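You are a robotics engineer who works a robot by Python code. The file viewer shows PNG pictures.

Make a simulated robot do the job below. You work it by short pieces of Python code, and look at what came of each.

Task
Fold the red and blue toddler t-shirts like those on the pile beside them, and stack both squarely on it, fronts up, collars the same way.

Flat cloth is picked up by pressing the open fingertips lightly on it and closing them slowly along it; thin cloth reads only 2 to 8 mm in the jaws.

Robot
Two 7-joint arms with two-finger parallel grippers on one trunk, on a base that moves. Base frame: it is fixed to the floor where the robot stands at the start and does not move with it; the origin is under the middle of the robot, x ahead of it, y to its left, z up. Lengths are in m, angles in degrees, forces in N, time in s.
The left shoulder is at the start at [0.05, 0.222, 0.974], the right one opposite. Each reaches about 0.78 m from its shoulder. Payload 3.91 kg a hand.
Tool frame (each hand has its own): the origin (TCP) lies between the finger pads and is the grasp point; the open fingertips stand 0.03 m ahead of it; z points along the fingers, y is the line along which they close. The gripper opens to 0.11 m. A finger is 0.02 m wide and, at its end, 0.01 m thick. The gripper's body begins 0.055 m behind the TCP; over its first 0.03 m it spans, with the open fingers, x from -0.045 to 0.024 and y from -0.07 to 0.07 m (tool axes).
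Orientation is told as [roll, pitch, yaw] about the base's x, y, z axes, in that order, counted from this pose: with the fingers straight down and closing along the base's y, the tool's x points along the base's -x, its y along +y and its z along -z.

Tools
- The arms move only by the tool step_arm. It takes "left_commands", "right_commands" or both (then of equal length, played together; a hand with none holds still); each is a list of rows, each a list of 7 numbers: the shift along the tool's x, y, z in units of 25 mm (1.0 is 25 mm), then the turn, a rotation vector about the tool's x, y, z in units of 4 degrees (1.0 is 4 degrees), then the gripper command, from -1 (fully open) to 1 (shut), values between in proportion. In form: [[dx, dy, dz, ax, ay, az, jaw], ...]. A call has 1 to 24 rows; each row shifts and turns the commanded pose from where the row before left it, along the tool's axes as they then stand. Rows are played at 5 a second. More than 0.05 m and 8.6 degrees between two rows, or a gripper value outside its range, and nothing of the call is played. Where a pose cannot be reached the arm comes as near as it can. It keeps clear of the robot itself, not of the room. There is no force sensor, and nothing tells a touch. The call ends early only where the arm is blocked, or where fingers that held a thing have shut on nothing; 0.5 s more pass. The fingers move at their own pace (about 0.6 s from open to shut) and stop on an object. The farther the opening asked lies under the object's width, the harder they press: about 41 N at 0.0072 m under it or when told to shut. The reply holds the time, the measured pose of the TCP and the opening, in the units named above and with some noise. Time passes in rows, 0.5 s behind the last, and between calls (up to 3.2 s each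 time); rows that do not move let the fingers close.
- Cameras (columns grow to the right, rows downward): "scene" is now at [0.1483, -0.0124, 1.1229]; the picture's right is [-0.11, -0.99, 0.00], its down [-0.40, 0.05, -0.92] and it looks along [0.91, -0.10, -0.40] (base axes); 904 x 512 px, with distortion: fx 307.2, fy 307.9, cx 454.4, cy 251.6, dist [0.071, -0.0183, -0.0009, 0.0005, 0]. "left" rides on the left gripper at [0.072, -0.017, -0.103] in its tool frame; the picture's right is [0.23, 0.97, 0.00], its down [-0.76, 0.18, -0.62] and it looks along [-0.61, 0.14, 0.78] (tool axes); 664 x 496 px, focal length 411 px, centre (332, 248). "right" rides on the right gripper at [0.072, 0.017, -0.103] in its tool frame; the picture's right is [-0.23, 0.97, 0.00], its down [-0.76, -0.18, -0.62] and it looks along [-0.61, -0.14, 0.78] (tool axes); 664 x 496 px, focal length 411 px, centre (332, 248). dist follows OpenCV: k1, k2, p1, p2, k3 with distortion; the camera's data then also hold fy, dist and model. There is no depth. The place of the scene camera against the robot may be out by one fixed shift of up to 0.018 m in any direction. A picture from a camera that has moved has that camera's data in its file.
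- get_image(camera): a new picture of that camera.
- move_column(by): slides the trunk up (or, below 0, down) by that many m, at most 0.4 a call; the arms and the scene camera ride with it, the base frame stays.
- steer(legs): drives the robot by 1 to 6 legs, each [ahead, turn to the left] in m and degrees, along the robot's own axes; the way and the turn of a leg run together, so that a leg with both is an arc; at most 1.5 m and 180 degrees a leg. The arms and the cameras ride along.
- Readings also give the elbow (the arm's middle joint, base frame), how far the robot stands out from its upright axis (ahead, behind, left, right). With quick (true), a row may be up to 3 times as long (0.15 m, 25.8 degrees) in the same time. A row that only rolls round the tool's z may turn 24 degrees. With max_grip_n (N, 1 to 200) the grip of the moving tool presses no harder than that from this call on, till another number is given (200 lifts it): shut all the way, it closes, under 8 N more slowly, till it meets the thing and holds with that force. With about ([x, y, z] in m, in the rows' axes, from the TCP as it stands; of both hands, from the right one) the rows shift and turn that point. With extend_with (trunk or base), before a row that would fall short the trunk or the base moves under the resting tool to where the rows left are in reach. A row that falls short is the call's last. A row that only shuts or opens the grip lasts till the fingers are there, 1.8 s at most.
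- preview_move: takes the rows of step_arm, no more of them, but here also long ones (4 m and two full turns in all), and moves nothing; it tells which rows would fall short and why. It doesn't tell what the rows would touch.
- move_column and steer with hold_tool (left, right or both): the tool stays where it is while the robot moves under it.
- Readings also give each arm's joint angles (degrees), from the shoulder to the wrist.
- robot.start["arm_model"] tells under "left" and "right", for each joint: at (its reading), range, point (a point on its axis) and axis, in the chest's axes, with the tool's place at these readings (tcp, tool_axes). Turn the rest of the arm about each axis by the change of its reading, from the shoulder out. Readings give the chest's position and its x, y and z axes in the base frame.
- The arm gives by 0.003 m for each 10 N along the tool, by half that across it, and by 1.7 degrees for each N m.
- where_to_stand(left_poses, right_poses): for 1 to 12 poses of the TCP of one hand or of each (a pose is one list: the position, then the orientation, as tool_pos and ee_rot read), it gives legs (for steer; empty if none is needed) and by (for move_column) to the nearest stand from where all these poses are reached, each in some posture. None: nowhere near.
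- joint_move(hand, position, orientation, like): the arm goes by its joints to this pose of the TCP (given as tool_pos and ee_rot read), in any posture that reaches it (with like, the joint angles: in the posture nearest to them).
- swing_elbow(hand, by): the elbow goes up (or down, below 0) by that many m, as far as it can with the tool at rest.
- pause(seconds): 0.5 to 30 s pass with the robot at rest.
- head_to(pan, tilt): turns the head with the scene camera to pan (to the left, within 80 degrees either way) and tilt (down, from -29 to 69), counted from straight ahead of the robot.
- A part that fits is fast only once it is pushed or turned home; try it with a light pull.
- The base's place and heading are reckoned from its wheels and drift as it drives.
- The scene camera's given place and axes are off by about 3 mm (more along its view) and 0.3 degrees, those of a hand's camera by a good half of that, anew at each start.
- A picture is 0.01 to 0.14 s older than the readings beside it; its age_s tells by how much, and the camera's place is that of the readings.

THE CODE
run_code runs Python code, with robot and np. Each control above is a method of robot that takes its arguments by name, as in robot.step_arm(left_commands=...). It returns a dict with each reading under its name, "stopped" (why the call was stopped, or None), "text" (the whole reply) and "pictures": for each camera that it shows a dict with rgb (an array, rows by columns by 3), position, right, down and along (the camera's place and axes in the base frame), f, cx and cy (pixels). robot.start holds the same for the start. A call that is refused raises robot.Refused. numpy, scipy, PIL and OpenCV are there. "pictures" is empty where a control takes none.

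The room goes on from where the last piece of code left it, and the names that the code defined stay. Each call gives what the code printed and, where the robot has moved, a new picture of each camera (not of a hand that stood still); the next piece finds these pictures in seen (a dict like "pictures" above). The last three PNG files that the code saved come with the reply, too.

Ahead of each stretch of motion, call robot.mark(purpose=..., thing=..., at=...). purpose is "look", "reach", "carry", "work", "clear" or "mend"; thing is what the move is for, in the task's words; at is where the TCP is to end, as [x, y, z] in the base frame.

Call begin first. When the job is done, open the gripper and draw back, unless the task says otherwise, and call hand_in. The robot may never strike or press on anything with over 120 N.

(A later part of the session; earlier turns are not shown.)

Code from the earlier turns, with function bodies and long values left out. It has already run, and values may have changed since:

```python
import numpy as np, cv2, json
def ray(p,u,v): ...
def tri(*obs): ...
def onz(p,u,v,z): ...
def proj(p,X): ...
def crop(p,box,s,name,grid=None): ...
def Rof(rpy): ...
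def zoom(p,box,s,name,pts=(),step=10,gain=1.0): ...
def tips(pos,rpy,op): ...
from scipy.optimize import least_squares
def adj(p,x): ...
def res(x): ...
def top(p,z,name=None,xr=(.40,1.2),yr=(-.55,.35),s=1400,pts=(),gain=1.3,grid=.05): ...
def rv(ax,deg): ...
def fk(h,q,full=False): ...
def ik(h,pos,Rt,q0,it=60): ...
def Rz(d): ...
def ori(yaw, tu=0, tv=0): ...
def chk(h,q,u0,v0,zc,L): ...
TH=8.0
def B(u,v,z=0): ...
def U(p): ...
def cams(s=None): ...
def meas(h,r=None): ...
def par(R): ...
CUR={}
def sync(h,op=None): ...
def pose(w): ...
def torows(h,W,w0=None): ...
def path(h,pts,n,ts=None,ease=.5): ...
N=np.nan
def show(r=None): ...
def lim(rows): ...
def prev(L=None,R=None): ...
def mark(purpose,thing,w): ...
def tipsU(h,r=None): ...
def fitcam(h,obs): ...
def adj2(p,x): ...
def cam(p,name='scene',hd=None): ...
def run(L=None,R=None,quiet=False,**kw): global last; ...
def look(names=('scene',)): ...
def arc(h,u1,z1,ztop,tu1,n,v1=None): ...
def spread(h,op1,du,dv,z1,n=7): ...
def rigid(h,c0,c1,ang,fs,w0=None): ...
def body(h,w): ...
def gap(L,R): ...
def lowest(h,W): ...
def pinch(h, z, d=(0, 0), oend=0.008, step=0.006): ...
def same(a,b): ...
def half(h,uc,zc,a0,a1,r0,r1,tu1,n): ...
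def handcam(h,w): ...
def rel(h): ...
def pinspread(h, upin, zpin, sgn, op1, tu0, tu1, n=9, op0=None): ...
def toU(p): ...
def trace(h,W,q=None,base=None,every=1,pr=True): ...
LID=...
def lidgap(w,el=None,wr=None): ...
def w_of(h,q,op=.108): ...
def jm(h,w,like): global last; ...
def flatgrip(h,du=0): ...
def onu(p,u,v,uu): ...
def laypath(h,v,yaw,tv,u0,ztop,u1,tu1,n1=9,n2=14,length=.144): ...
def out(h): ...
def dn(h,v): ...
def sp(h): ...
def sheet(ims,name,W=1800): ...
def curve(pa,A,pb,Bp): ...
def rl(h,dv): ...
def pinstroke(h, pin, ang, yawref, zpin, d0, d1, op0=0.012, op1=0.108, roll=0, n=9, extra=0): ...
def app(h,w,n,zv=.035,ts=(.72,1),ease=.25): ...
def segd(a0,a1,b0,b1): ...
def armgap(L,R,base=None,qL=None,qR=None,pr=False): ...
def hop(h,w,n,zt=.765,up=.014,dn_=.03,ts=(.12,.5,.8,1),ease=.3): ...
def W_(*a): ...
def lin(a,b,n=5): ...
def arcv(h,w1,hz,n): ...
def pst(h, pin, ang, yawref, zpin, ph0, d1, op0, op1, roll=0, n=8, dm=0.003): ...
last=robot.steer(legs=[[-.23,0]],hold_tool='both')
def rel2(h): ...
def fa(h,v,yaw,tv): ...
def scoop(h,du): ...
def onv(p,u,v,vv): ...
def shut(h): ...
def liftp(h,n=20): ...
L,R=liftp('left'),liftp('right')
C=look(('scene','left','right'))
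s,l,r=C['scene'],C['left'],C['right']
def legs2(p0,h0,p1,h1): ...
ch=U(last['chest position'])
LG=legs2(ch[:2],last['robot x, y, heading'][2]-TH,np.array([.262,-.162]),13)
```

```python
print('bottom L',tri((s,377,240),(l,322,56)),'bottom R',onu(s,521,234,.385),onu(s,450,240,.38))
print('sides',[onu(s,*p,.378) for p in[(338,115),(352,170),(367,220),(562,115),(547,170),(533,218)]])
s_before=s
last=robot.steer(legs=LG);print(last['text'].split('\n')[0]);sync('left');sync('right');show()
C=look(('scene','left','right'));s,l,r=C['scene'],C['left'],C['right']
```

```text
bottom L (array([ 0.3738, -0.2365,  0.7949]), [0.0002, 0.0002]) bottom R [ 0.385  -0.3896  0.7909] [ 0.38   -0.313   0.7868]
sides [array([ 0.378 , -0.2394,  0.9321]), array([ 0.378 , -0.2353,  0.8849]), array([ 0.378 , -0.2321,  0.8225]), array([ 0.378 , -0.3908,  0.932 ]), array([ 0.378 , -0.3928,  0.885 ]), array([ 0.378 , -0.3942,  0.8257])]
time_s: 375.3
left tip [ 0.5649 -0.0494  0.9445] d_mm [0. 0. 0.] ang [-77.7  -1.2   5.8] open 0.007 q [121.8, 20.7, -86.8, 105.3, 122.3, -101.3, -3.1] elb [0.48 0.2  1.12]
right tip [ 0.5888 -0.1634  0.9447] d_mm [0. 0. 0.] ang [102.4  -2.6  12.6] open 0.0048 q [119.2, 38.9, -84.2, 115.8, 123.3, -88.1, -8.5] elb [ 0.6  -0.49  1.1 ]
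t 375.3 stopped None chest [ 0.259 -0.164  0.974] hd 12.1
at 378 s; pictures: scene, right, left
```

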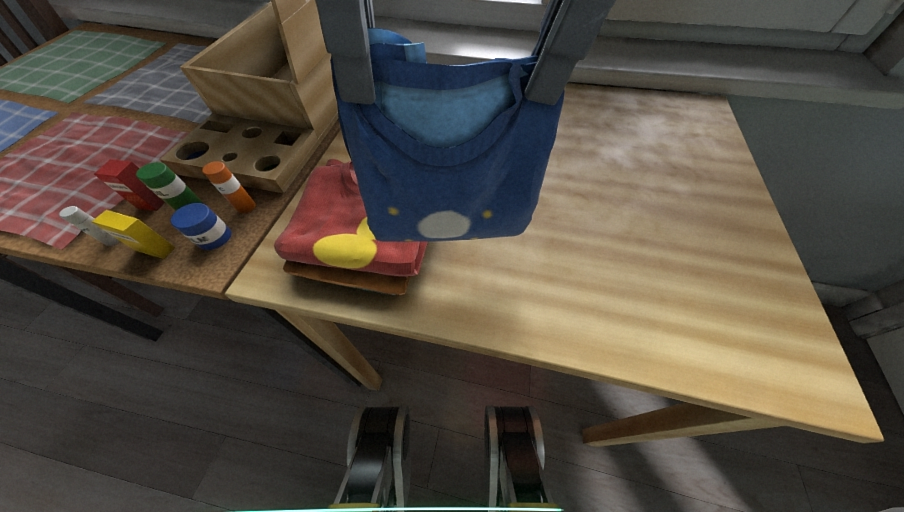

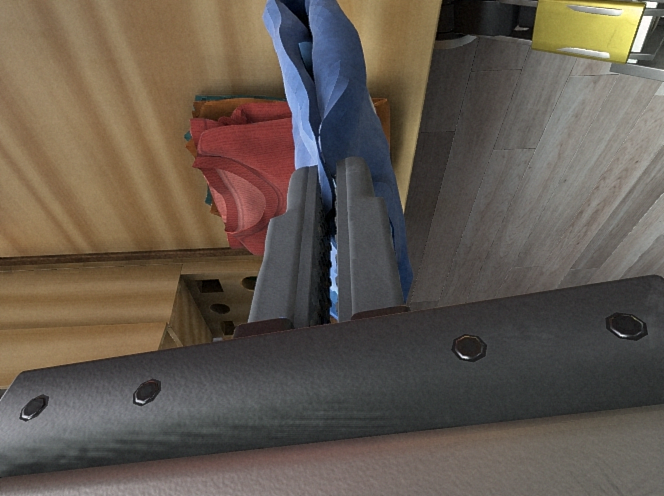

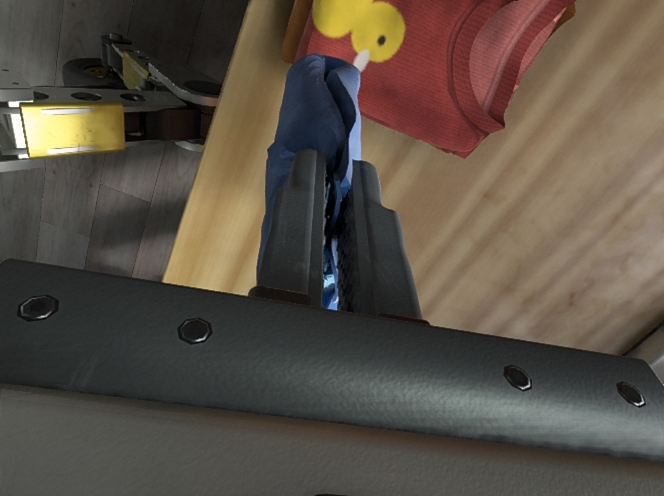

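```python
zoom(r,(170,80,420,270),5.5,'z1.png',step=20,gain=1.5)
zoom(s,(215,150,445,320),6.5,'z2.png',step=10,gain=1.2)
zoom(l,(270,0,600,170),4.5,'z3.png',step=20,gain=1.5)
print('table corners',onz(s,226,291,.7017),onz(s,884,438,.7017),onz(s,550,365,.7017))
print('table edge in hand cams',[onz(r,*p,.7017) for p in[(441,5),(416,150)]],[onz(l,*p,.7017) for p in[(247,3),(165,278)]])
```

```text
table corners [0.5006 0.1651 0.7017] [ 0.4981 -0.5398  0.7017] [ 0.4945 -0.2359  0.7017]
table edge in hand cams [array([ 0.4896, -0.1299,  0.7017]), array([0.4886, 0.0125, 0.7017])] [array([ 0.4909, -0.0336,  0.7017]), array([ 0.4938, -0.3288,  0.7017])]
at 378 s; pictures: z1.png, z2.png, z3.png
```

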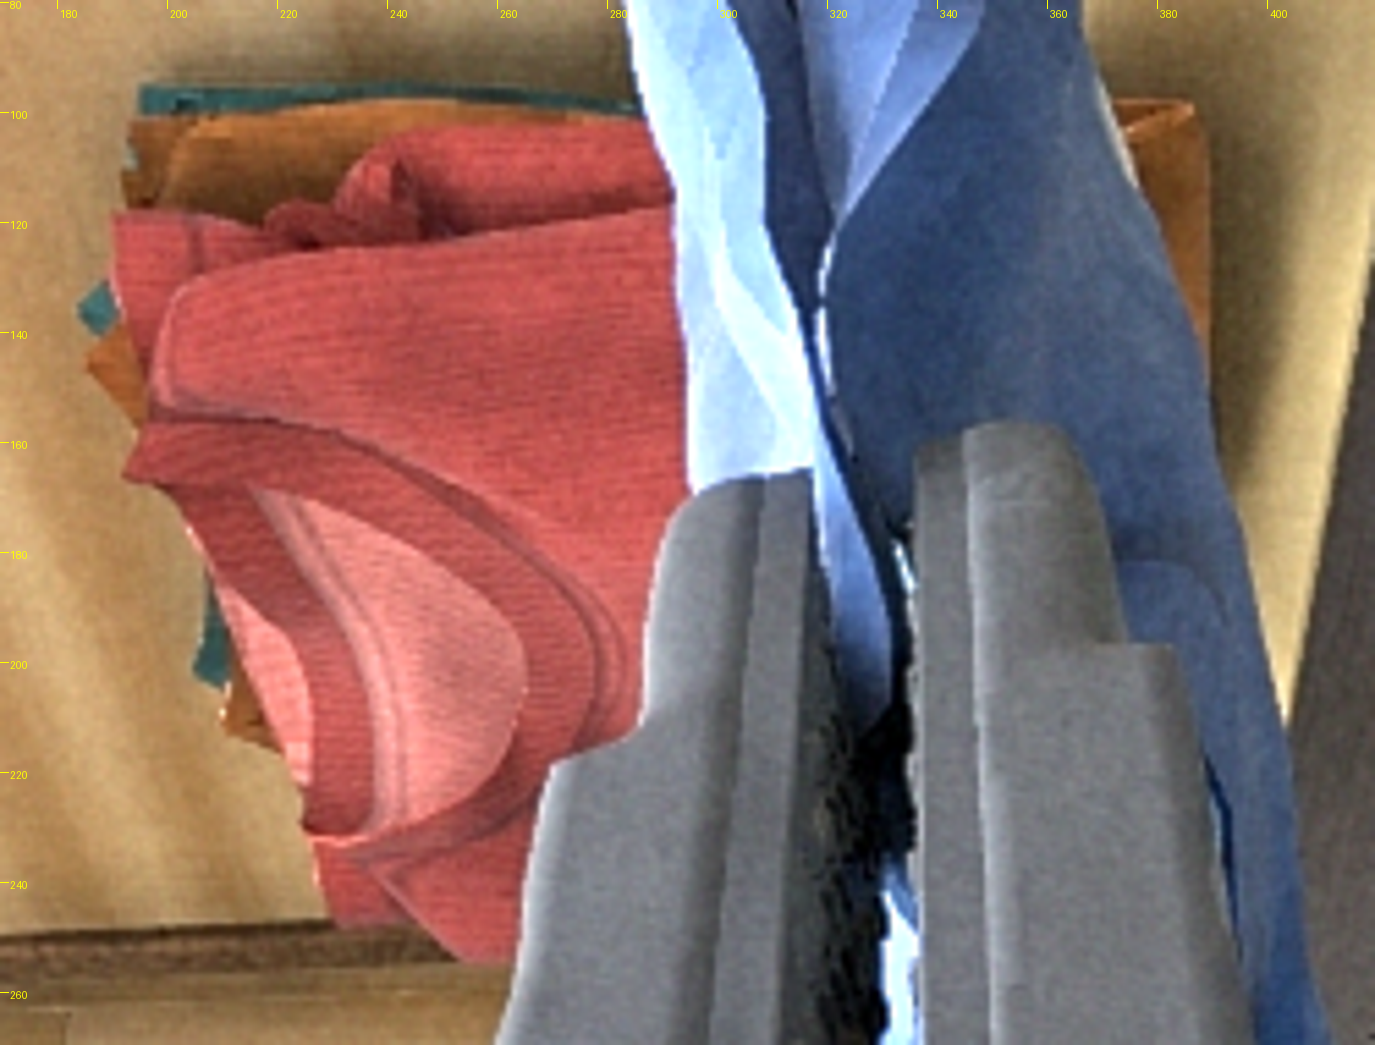

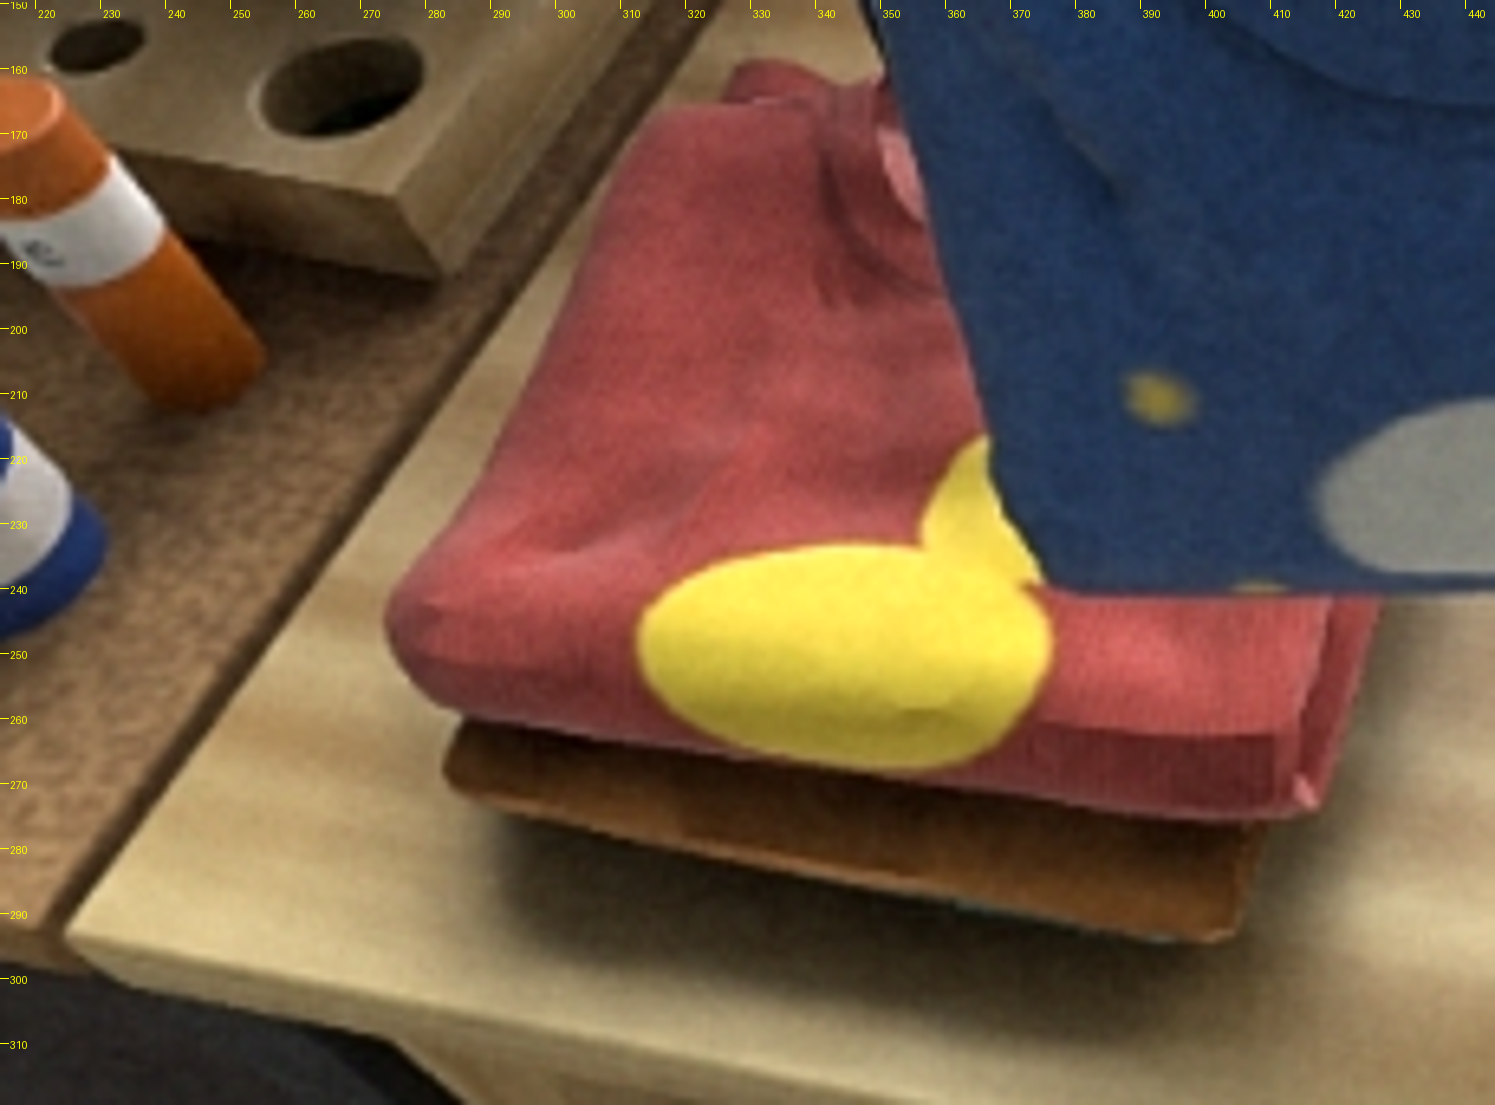

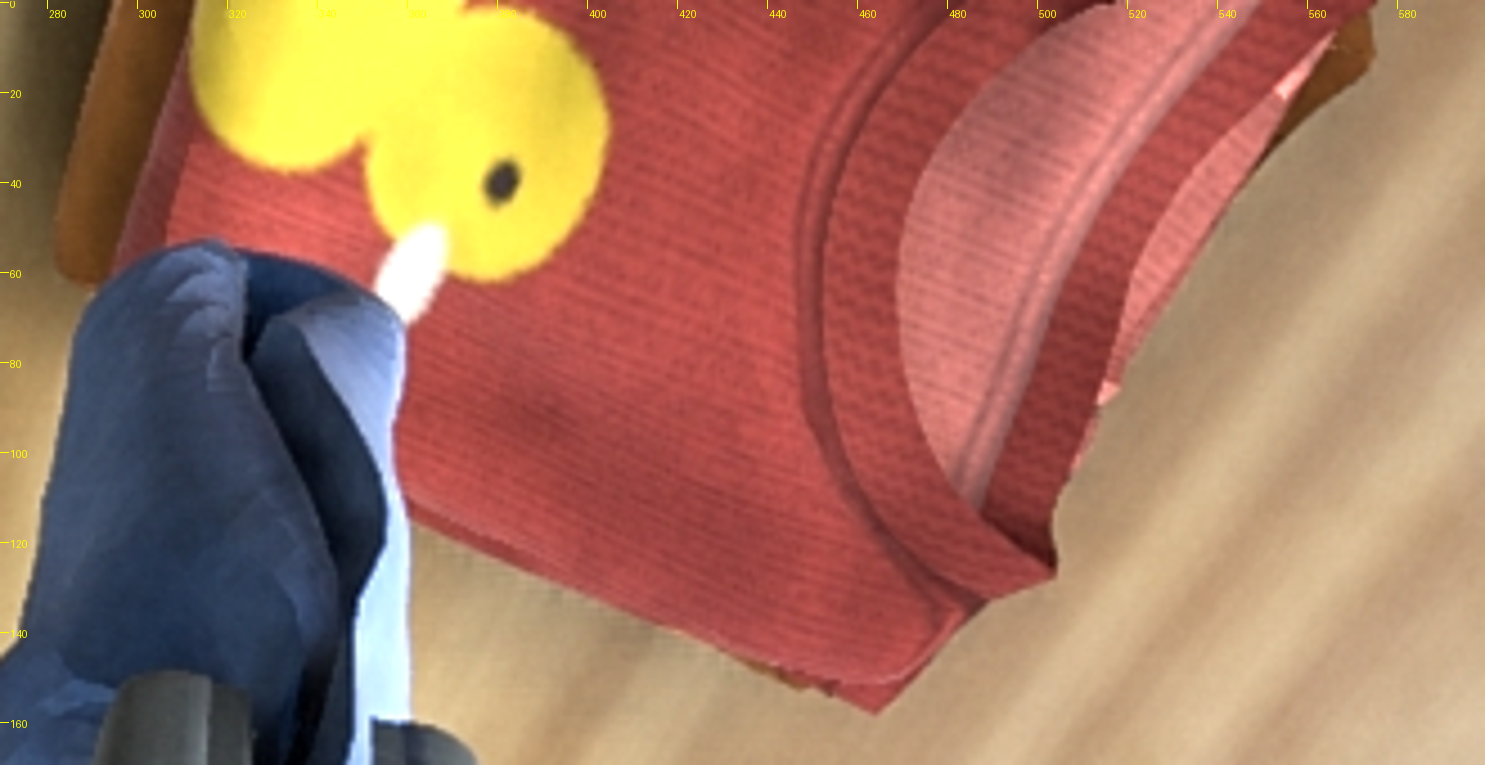

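```python
print('red collar tip R',tri((l,504,127),(r,192,166)),'hem corner R',tri((l,464,158),(r,190,118)))
print('red collar low',tri((l,469,65),(r,265,202)),'collar tip L',tri((r,225,231),(s,345,163)))
print('orange near R',tri((s,404,293),(r,388,100)))
print('orange near L',tri((s,283,269),(s_before,177,179)) , onz(s,283,269,.725))
print('orange tips',[onz(r,*p,.73) for p in[(185,146),(210,211),(193,102)]],'green',[onz(r,*p,.712) for p in[(184,136),(205,201),(195,95)]])
print('red near R',onz(s,417,274,.742),'near L',onz(s,275,246,.752),'far L',onz(s,315,168,.755), tri((s,315,168),(r,254,253)))
print('duck left',tri((l,333,37),(s,376,249)),'orange near edge',[onz(l,*p,.725) for p in[(294,2),(282,52)]],'red near edge',[onz(l,*p,.748) for p in[(311,3),(295,58)]])
print('red right edge',[onz(l,*p,.752) for p in[(360,114),(420,140),(455,152)]])
# the caddy lid, again
print('lid',LID.min(0).round(3),LID.max(0).round(3))
```

```text
red collar tip R (array([ 0.7083, -0.0229,  0.7571]), [0.0011, 0.0011]) hem corner R (array([ 0.7025, -0.0609,  0.7398]), [0.0012, 0.0012])
red collar low (array([0.6458, 0.0027, 0.7816]), [0.0023, 0.0023]) collar tip L (array([0.7005, 0.0772, 0.7518]), [0.0034, 0.0034])
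orange near R (array([ 0.5302, -0.0615,  0.7281]), [0.0025, 0.0025])
orange near L (array([0.5352, 0.0957, 0.7237]), [0.002, 0.002]) [0.5336 0.0967 0.725 ]
orange tips [array([ 0.7176, -0.0254,  0.73  ]), array([0.7155, 0.0624, 0.73  ]), array([ 0.6978, -0.0704,  0.73  ])] green [array([ 0.7221, -0.0238,  0.712 ]), array([0.724 , 0.0642, 0.712 ]), array([ 0.7   , -0.0663,  0.712 ])]
red near R [ 0.5523 -0.0706  0.742 ] near L [0.5485 0.1016 0.752 ] far L [0.6814 0.1153 0.755 ] (array([0.6725, 0.1062, 0.7609]), [0.003, 0.003])
duck left (array([ 0.559 , -0.0223,  0.7683]), [0.0011, 0.0011]) orange near edge [array([ 0.525 , -0.0161,  0.725 ]), array([ 0.5293, -0.0513,  0.725 ])] red near edge [array([ 0.5367, -0.0104,  0.748 ]), array([ 0.54  , -0.0475,  0.748 ])]
red right edge [array([ 0.6017, -0.0628,  0.752 ]), array([ 0.6559, -0.0609,  0.752 ]), array([ 0.688 , -0.0573,  0.752 ])]
lid [0.665 0.138 0.7  ] [1.1   0.178 0.99 ]
at 378 s; pictures: none, as the robot has not moved
```

```python
vL,vR=.0772,-.0392
def pA(h,v,yaw,tv):
    c=CUR[h]
    return path(h,[[.524+(c[0]-.524)*.12,v+(c[1]-v)*.22,.942,yaw+(c[3]-yaw)*.15,0,tv,0],[.521,v,.906,yaw,0,tv,0]],13,ts=[.6,1],ease=.8)
def pB(v,yaw,tv,n=15):
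    t=np.arange(1,n+1)/n;t=.4*t+.6*(3*t*t-2*t**3);W=[]
    a0=np.arctan2(.521-.540,.906-.768);a1=np.arctan2(.679-.540,.775-.768)
    for x in t:
        a=a0+(a1-a0)*x;rr=.1393-.007*np.sin(np.pi*x)
        W.append([.540+rr*np.sin(a),v,.768+rr*np.cos(a),yaw,-25*min(1,x*1.25),tv,0])
    return np.array(W)
LA,RA=pA('left',vL,-90,6),pA('right',vR,90,13);LB,RB=pB(vL,-90,6),pB(vR,90,13)
a,b=armgap(np.vstack([LA,LB]),np.vstack([RA,RB]))
print([lidgap(w,x[3],x[4]) for w,x in zip(np.vstack([LA,LB]),a)][::2],lidgap(LB[-1],a[-1][3],a[-1][4]))
print(a[12][0].round(0),b[12][0].round(0),a[-1][0].round(0),b[-1][0].round(0))
prev(np.vstack([LA,LB])[:24],np.vstack([RA,RB])[:24])
```

```text
armgap [0.033 0.033 0.032 0.032 0.032 0.032 0.032 0.033 0.033 0.033 0.033 0.033
 0.033 0.033 0.033 0.033 0.033 0.033 0.033 0.033 0.033 0.033 0.033 0.033
 0.033 0.033 0.033 0.033]
ik err 0.0 0.0 min elbow 67 70
[0.231, 0.223, 0.216, 0.213, 0.21, 0.207, 0.206, 0.183, 0.149, 0.109, 0.078, 0.054, 0.034, 0.028] 0.028
[ 131.   49. -101.  126.  120.  -96.  -27.] [115.  12. -83. 112. 112. -80.  25.] [ 102.   17. -112.   67.  117. -102.  -58.] [ 87.  12. -86.  70. 114. -88. -17.]
{'left_commands': (np.float64(0.02), np.float64(2.7)), 'right_commands': (np.float64(0.02), np.float64(2.7))}
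every row is in reach
at 382 s; pictures: scene
```

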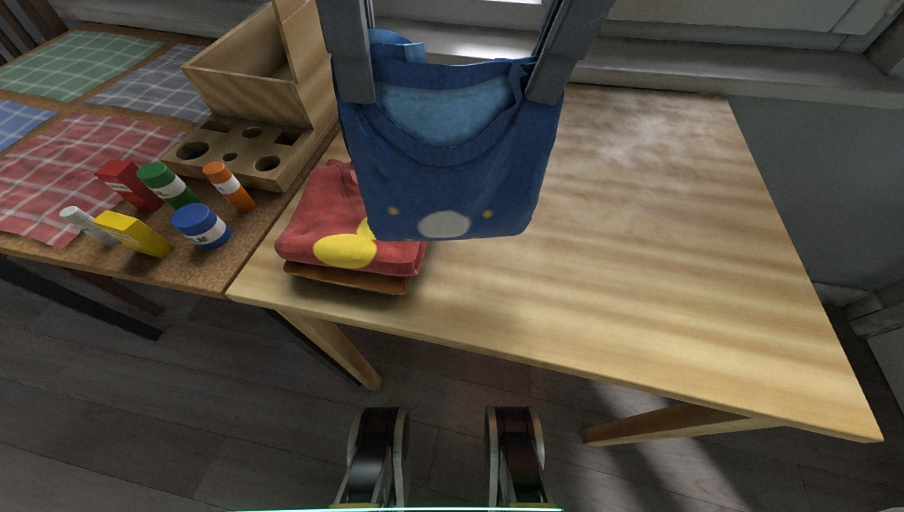

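```python
mark('carry','folded blue t-shirt: onto the pile',RB[-1])
run(LA,RA)
C=look(('scene','left','right'));s,l,r=C['scene'],C['left'],C['right']
```

```text
left tip [0.521  0.0776 0.906 ] d_mm [ 0.   0.4 -0. ] ang [-90.   -0.2   5.9] open 0.007 q [119.4, 49.0, -88.5, 125.9, 117.5, -103.0, -23.5] elb [0.39 0.31 1.08]
right tip [ 0.5208 -0.039   0.9061] d_mm [-0.2  0.2  0.1] ang [90.1  0.1 12.9] open 0.0048 q [122.8, 12.9, -89.4, 112.5, 117.8, -73.2, 21.6] elb [ 0.61 -0.36  1.13]
t 386.3 stopped None chest [ 0.259 -0.164  0.974] hd 12.1
at 386 s; pictures: scene, right, left
```

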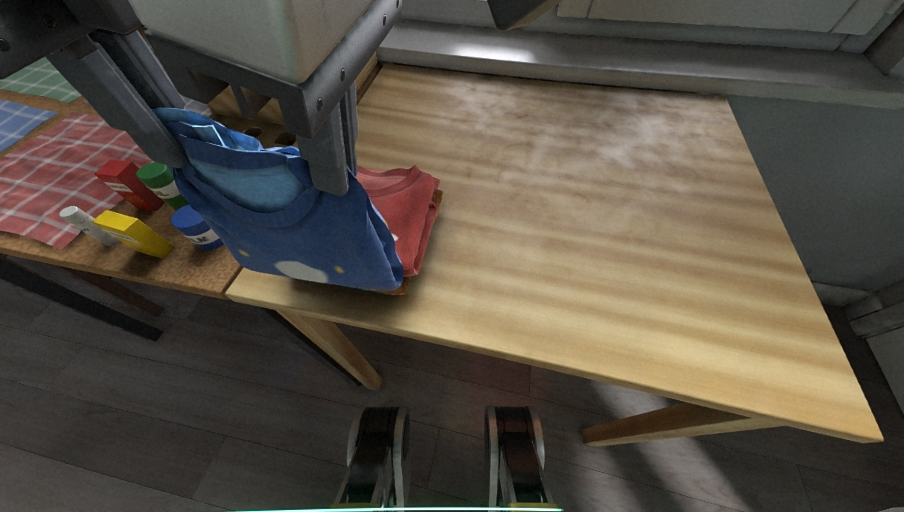

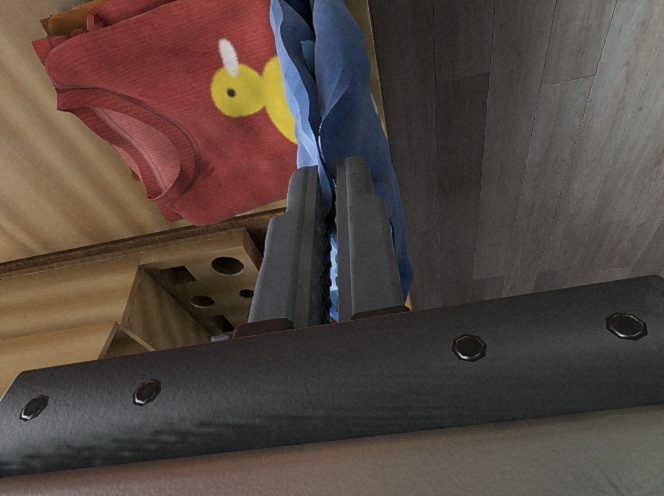

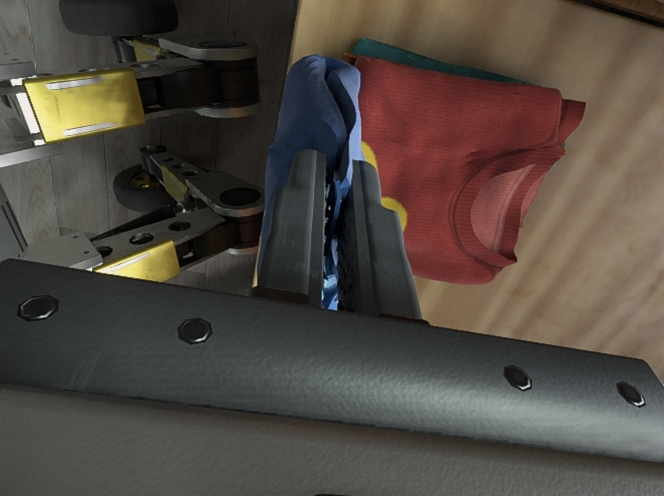

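```python
print('eye',tri((l,388,205),(r,231,92)),'collar tip R',tri((l,517,263),(r,57,108)),'collar tip L',tri((l,565,153),(r,153,202)))
print('hem L',tri((l,585,102),(r,172,224)),'hem R',tri((r,32,43),(s,440,181)),'collar low',tri((l,470,208),(r,163,142)))
print('blue bottom',tri((s,243,268),(l,322,56)),onu(s,398,290,.52),onu(s,320,284,.515))
print('green L edge',[onz(l,*p,.712) for p in[(356,39),(530,82)]],'red L edge',[onz(l,*p,.755) for p in[(362,56),(460,75),(558,90)]])
```

```text
eye (array([0.5909, 0.    , 0.7467]), [0.0021, 0.0021]) collar tip R (array([ 0.7083, -0.0231,  0.7577]), [0.001, 0.001]) collar tip L (array([0.6966, 0.0736, 0.7575]), [0.002, 0.002])
hem L (array([0.6978, 0.1082, 0.751 ]), [0.0, 0.0]) hem R (array([ 0.6838, -0.0668,  0.7665]), [0.0004, 0.0004]) collar low (array([0.6498, 0.0173, 0.7604]), [0.002, 0.002])
blue bottom (array([0.5092, 0.1004, 0.7723]), [0.0041, 0.0041]) [ 0.52   -0.0608  0.7594] [0.515  0.0311 0.7461]
green L edge [array([0.5363, 0.1074, 0.712 ]), array([0.6737, 0.1086, 0.712 ])] red L edge [array([0.5385, 0.1023, 0.755 ]), array([0.6044, 0.1056, 0.755 ]), array([0.6728, 0.1115, 0.755 ])]
at 386 s; pictures: none, as the robot has not moved
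```

```python
def pB(v,yaw,tv,n=15,u1=.677,z1=.773):
    t=np.arange(1,n+1)/n;t=.4*t+.6*(3*t*t-2*t**3);W=[]
    a0=np.arctan2(.521-.540,.906-.766);a1=np.arctan2(u1-.540,z1-.766);r0=np.hypot(.019,.140);r1=np.hypot(u1-.540,z1-.766)
    for x in t:
        a=a0+(a1-a0)*x;rr=r0+(r1-r0)*x-.007*np.sin(np.pi*x)
        W.append([.540+rr*np.sin(a),v,.766+rr*np.cos(a),yaw,-22*min(1,x*1.25),tv,0])
    return np.array(W)
LB,RB=pB(vL,-90,6),pB(vR,90,13)
a,b=armgap(LB,RB);print(lidgap(LB[-1],a[-1][3],a[-1][4]));prev(LB,RB)
run(LB,RB)
C=look(('scene','left','right'));s,l,r=C['scene'],C['left'],C['right']
zoom(s,(235,130,465,320),6.5,'z2.png',step=10,gain=1.3)
```

```text
armgap [0.033 0.033 0.033 0.033 0.033 0.033 0.033 0.033 0.033 0.033 0.033 0.033
 0.033 0.033 0.033]
ik err 0.0 0.0 min elbow 72 74
0.034
{'left_commands': (np.float64(0.02), np.float64(2.4)), 'right_commands': (np.float64(0.02), np.float64(2.4))}
every row is in reach
left tip [0.6767 0.077  0.7734] d_mm [-0.3 -0.2  0.4] ang [-89.9 -21.9   6. ] open 0.007 q [99.7, 20.6, -105.8, 71.8, 110.7, -102.5, -54.2] elb [0.52 0.21 1.02]
right tip [ 0.6772 -0.0391  0.7734] d_mm [0.2 0.1 0.4] ang [ 90.1 -22.   13. ] open 0.0048 q [94.1, 13.5, -96.6, 74.2, 120.4, -80.0, -18.1] elb [ 0.65 -0.36  0.99]
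t 389.8 stopped None chest [ 0.259 -0.164  0.973] hd 12.1
at 391 s; pictures: scene, right, left, z2.png
```

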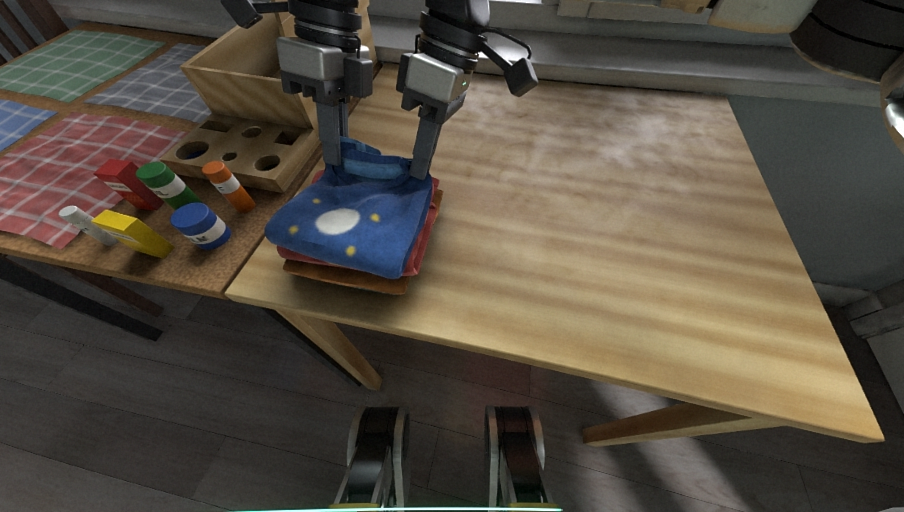

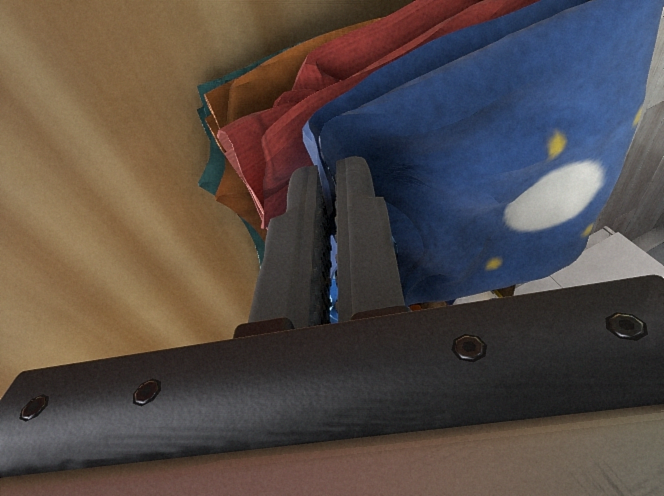

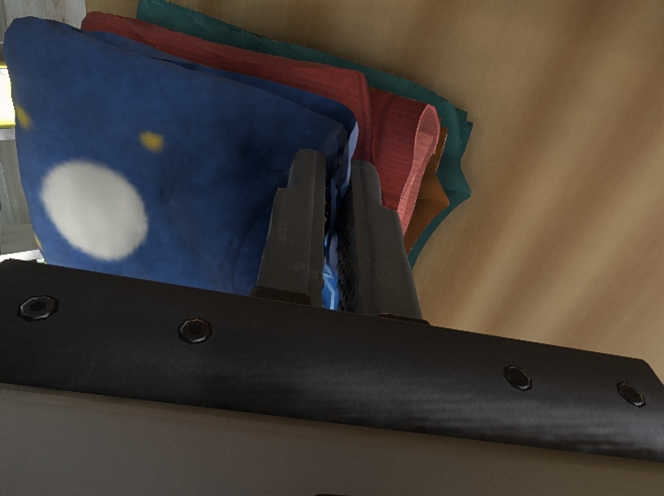

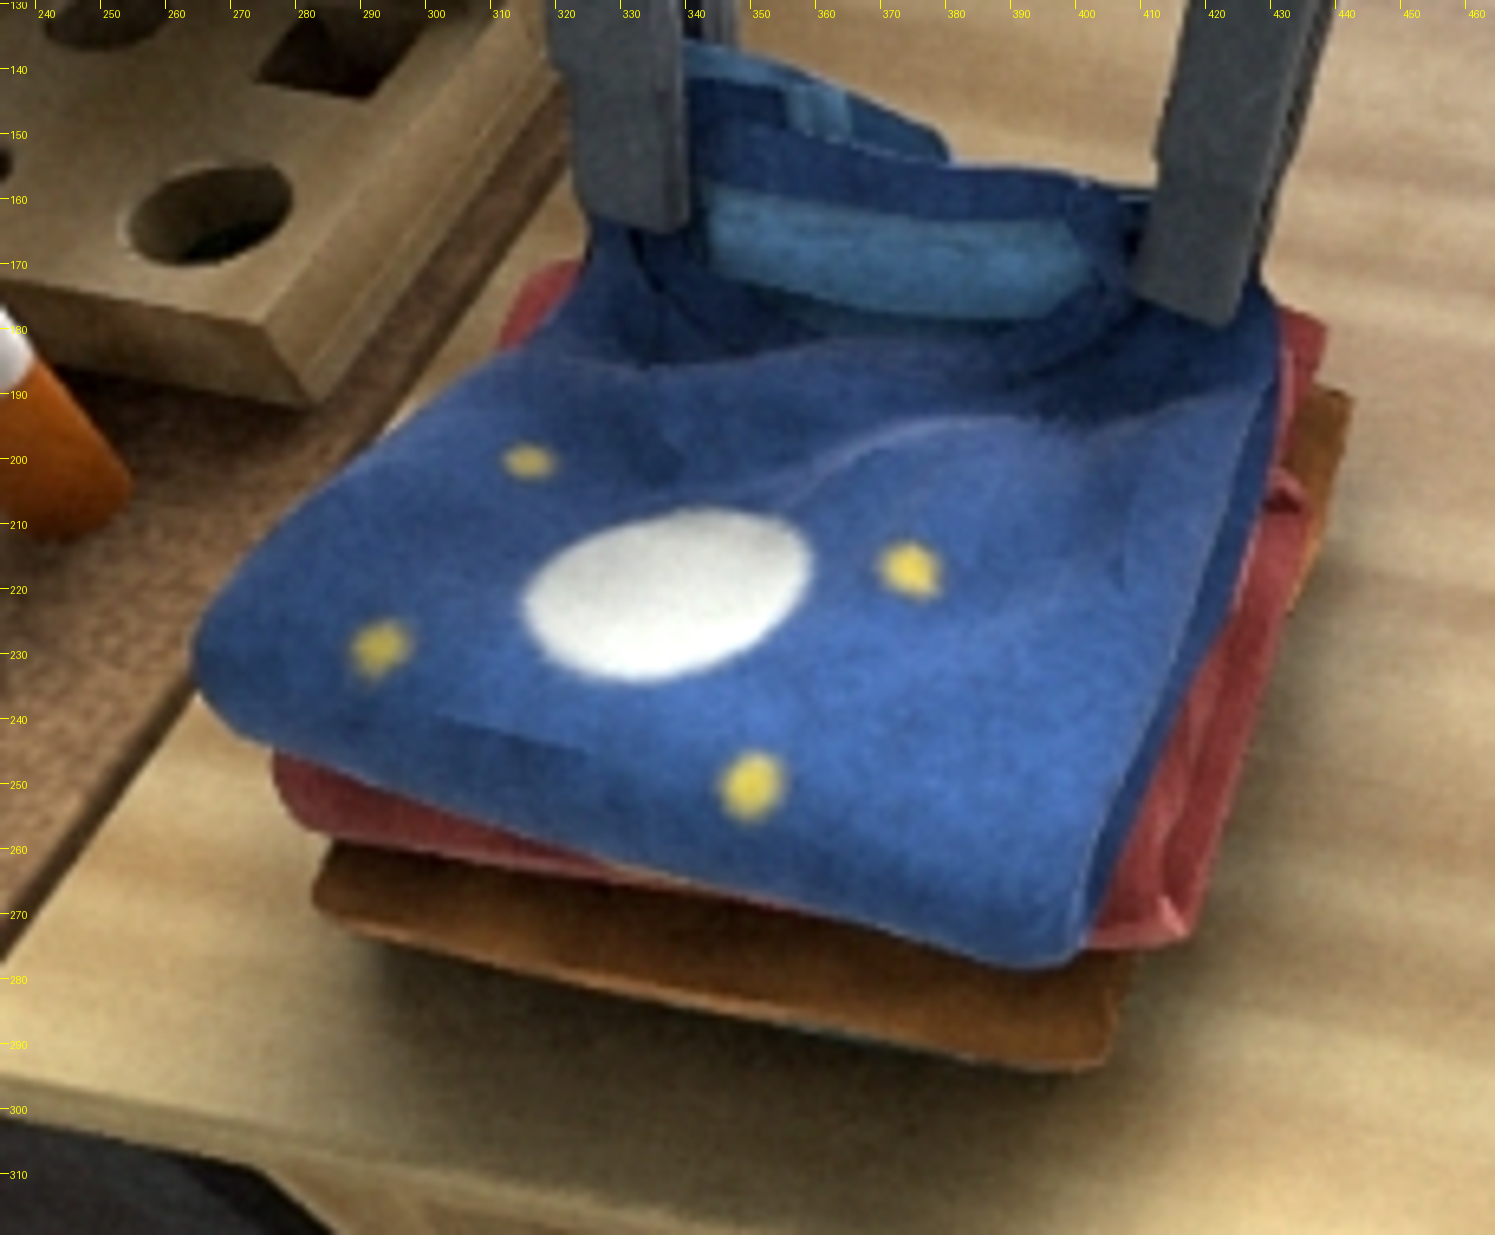

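```python
print('stars',tri((s,316,200.5),(l,151,141),(r,494,264)),tri((s,374.5,217),(r,557,145)),tri((s,293,229),(l,22,117),(r,588,231)),tri((s,350,250.5),(r,639,117)))
print('moon',tri((s,337,221),(l,94,210),(r,553,196)))
print('near L corner',tri((s,265,230),(l,8,25)),'near R',onz(s,398,276,.768),onz(s,330,262,.772))
print('L side',[onz(l,*p,.775) for p in[(20,17),(130,45),(250,82),(345,122)]])
print('R side',[onz(r,*p,.77) for p in[(540,2),(420,50),(330,100)]])
```

```text
stars (array([0.6025, 0.0663, 0.7779]), [0.0025, 0.0018, 0.0027]) (array([ 0.587 , -0.0174,  0.7885]), [0.0018, 0.0018]) (array([0.5503, 0.0619, 0.7894]), [0.0019, 0.0017, 0.0023]) (array([ 0.5401, -0.0071,  0.7867]), [0.0011, 0.0011])
moon (array([0.5752, 0.0256, 0.7819]), [0.0027, 0.002, 0.0028])
near L corner (array([0.5475, 0.0952, 0.7851]), [0.0004, 0.0004]) near R [ 0.5315 -0.0585  0.768 ] [0.5307 0.017  0.772 ]
L side [array([0.5403, 0.0968, 0.775 ]), array([0.5922, 0.1   , 0.775 ]), array([0.6414, 0.1011, 0.775 ]), array([0.677 , 0.0986, 0.775 ])]
R side [array([ 0.5895, -0.069 ,  0.77  ]), array([ 0.6353, -0.0718,  0.77  ]), array([ 0.6678, -0.0694,  0.77  ])]
at 391 s; pictures: none, as the robot has not moved
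```

```python
def out2(h):
    return path(h,[[.680,N,.777,N,-21,N,.018],[.686,N,.781,N,-18,N,.028],[.702,N,.796,N,-11,N,.030],[.703,N,.832,N,-2,N,.028],[.650,N,.838,N,4,N,.012]],14,ts=[.12,.24,.48,.74,1],ease=.15)
L,R=out2('left'),out2('right')
for A in(L,R):A[:,6]=np.maximum(A[:,6],.013)
a,b=armgap(L,R);print([lidgap(w,x[3],x[4]) for w,x in zip(L,a)]);prev(L,R)
mark('clear','folded blue t-shirt: let go on the pile',R[-1])
run(L,R)
C=look(('scene','left','right'));s,l,r=C['scene'],C['left'],C['right']
zoom(s,(235,120,465,320),6.5,'z2.png',step=10,gain=1.3)
```

```text
armgap [0.033 0.033 0.033 0.033 0.033 0.033 0.033 0.033 0.033 0.033 0.033 0.033
 0.033 0.033]
ik err 0.0 0.0 min elbow 72 74
[0.034, 0.034, 0.035, 0.037, 0.038, 0.04, 0.044, 0.053, 0.058, 0.058, 0.06, 0.068, 0.081, 0.098]
{'left_commands': (np.float64(0.02), np.float64(2.8)), 'right_commands': (np.float64(0.02), np.float64(2.8))}
every row is in reach
left tip [0.6502 0.0773 0.8386] d_mm [0.2 0.1 0.6] ang [-90.    4.    5.8] open 0.0126 q [111.7, 38.0, -100.9, 106.2, 100.4, -90.4, -35.8] elb [0.45 0.28 1.06]
right tip [ 0.65   -0.0396  0.8382] d_mm [-0.  -0.4  0.2] ang [89.9  4.2 13.2] open 0.0128 q [111.1, 16.7, -98.9, 101.0, 104.2, -71.0, 4.8] elb [ 0.64 -0.38  1.08]
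t 394.5 stopped None chest [ 0.259 -0.164  0.974] hd 12.1
at 394 s; pictures: scene, right, left, z2.png
```

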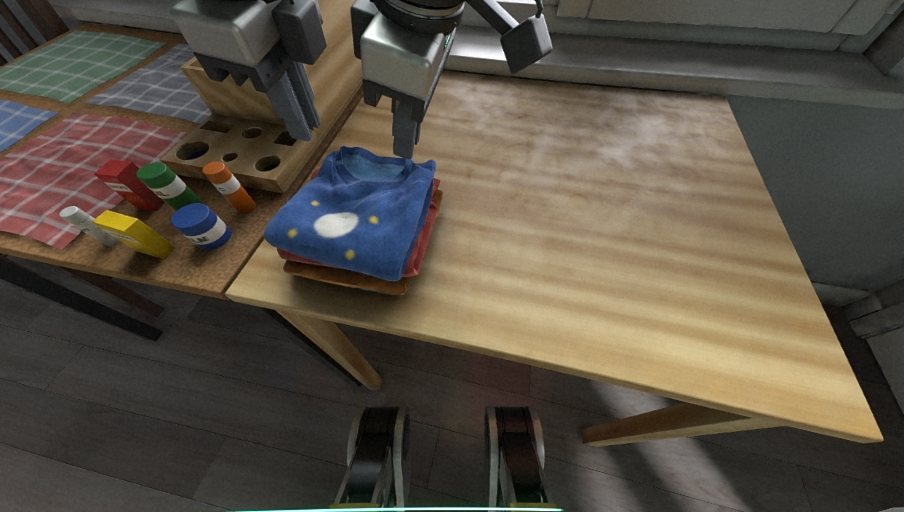

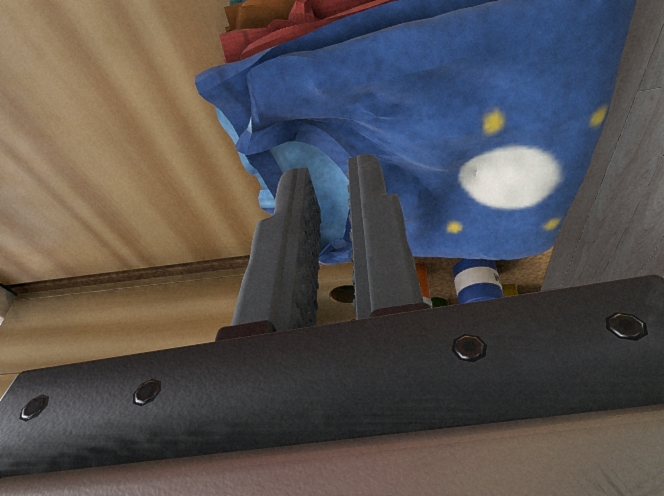

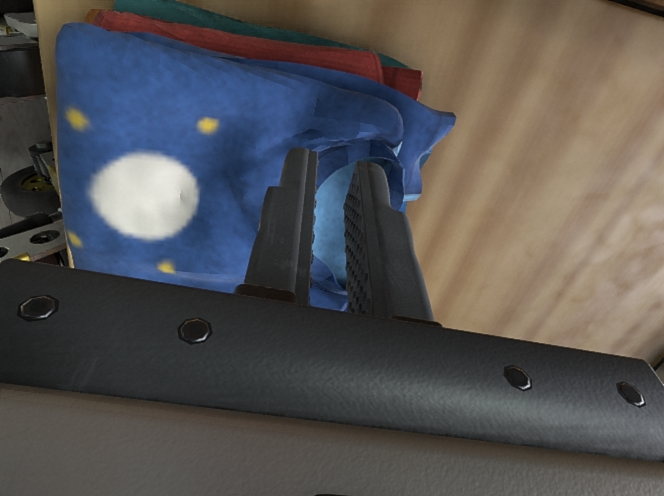

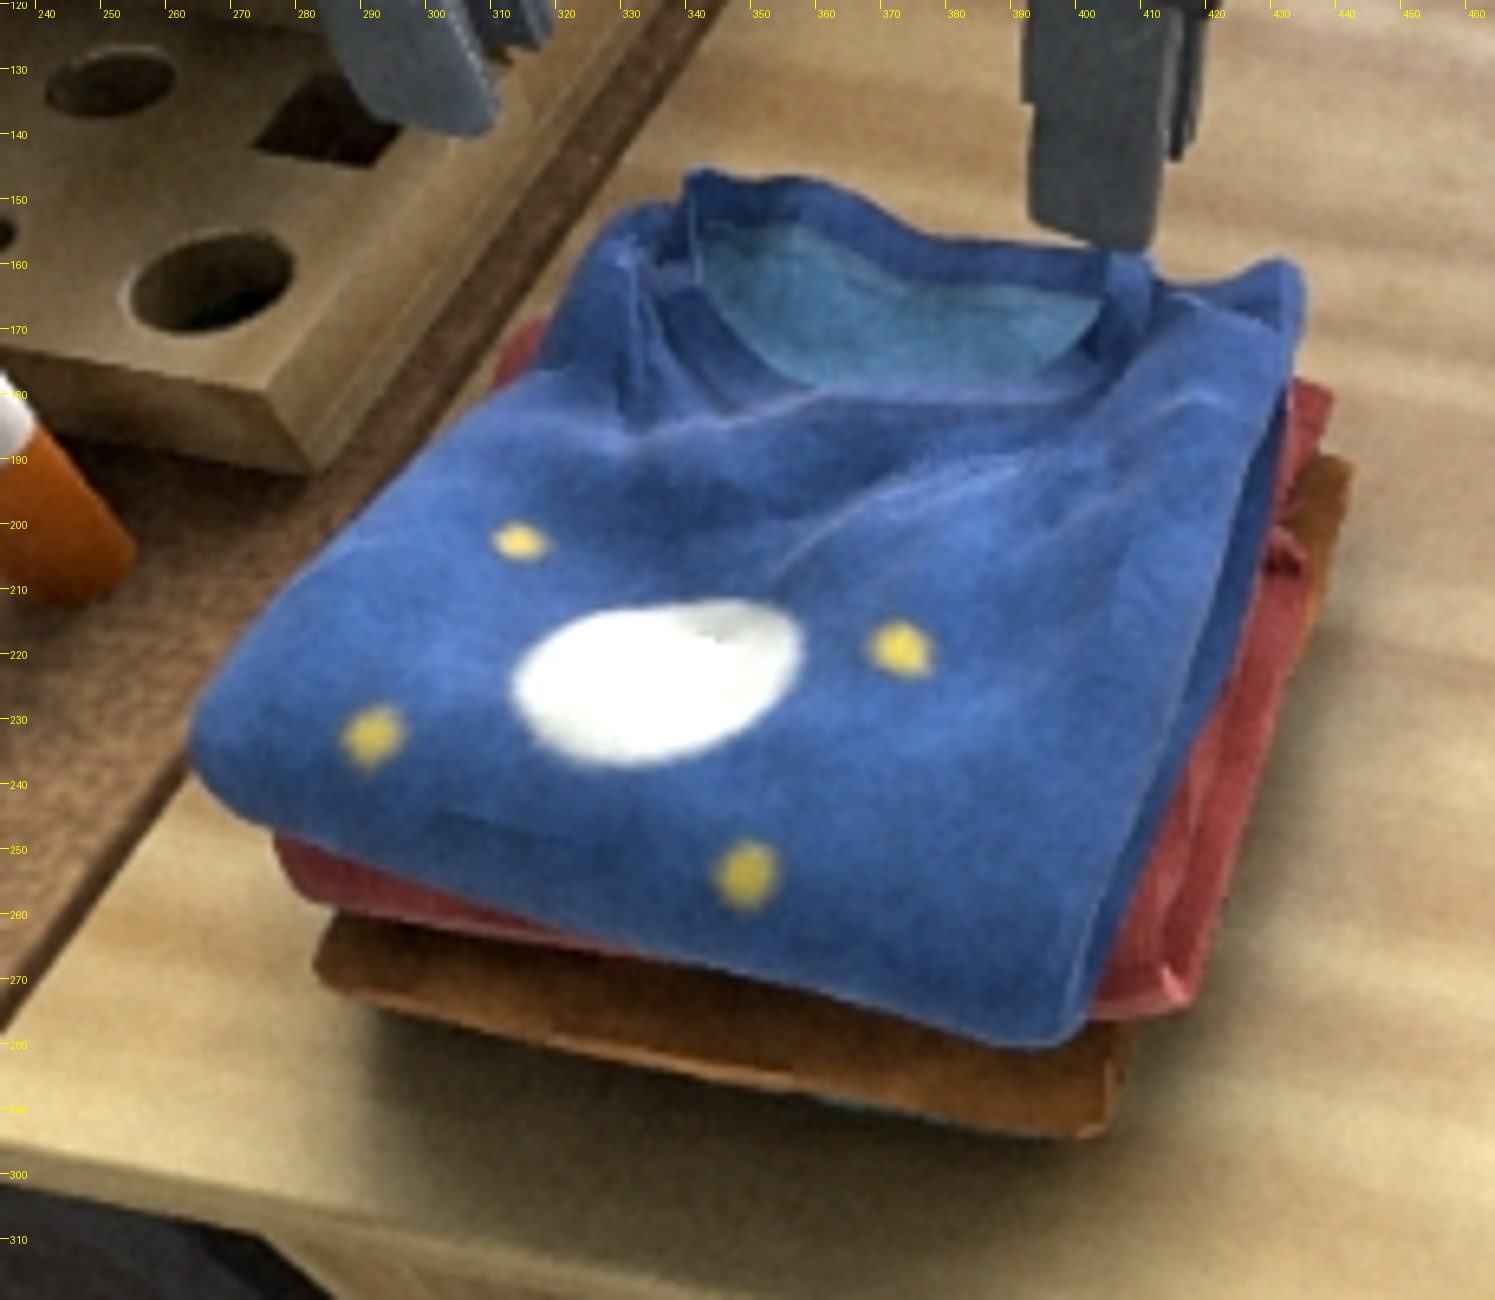

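```python
print('hem corner L',tri((l,455,114),(s,333,151)),'hem corner R',tri((r,196,78),(s,433,160)))
print('collar tip R',tri((r,237,146),(s,408,158)),'shoulder R',tri((r,248,72),(s,432,171)),'collar tip L',tri((l,402,148),(s,340,147)))
print('stars',tri((s,314.5,203),(l,207,125),(r,454,227))[0],tri((s,373,219.5),(l,167,267),(r,493,122))[0],tri((s,292,233),(l,77,119),(r,551,224))[0],tri((s,349.5,254),(l,75,239),(r,599,117))[0])
print('near L corner',tri((s,265,233),(l,60,28)))
sheet([top(l,.78,None,xr=(.50,.76),yr=(-.10,.14),s=3300,gain=1.4,grid=.02),top(r,.78,None,xr=(.50,.76),yr=(-.10,.14),s=3300,gain=1.5,grid=.02)],'t1.png')
```

```text
hem corner L (array([0.7148, 0.0965, 0.766 ]), [0.0041, 0.0041]) hem corner R (array([ 0.7093, -0.0547,  0.7755]), [0.0037, 0.0037])
collar tip R (array([ 0.7054, -0.0187,  0.7767]), [0.0018, 0.0018]) shoulder R (array([ 0.6821, -0.0587,  0.7827]), [0.0012, 0.0012]) collar tip L (array([0.6936, 0.0752, 0.7854]), [0.0035, 0.0035])
stars [0.5986 0.0666 0.7783] [ 0.5835 -0.0141  0.7859] [0.5463 0.062  0.7884] [ 0.5368 -0.0052  0.783 ]
near L corner (array([0.5438, 0.0958, 0.7842]), [0.002, 0.002])
at 394 s; pictures: t1.png
```

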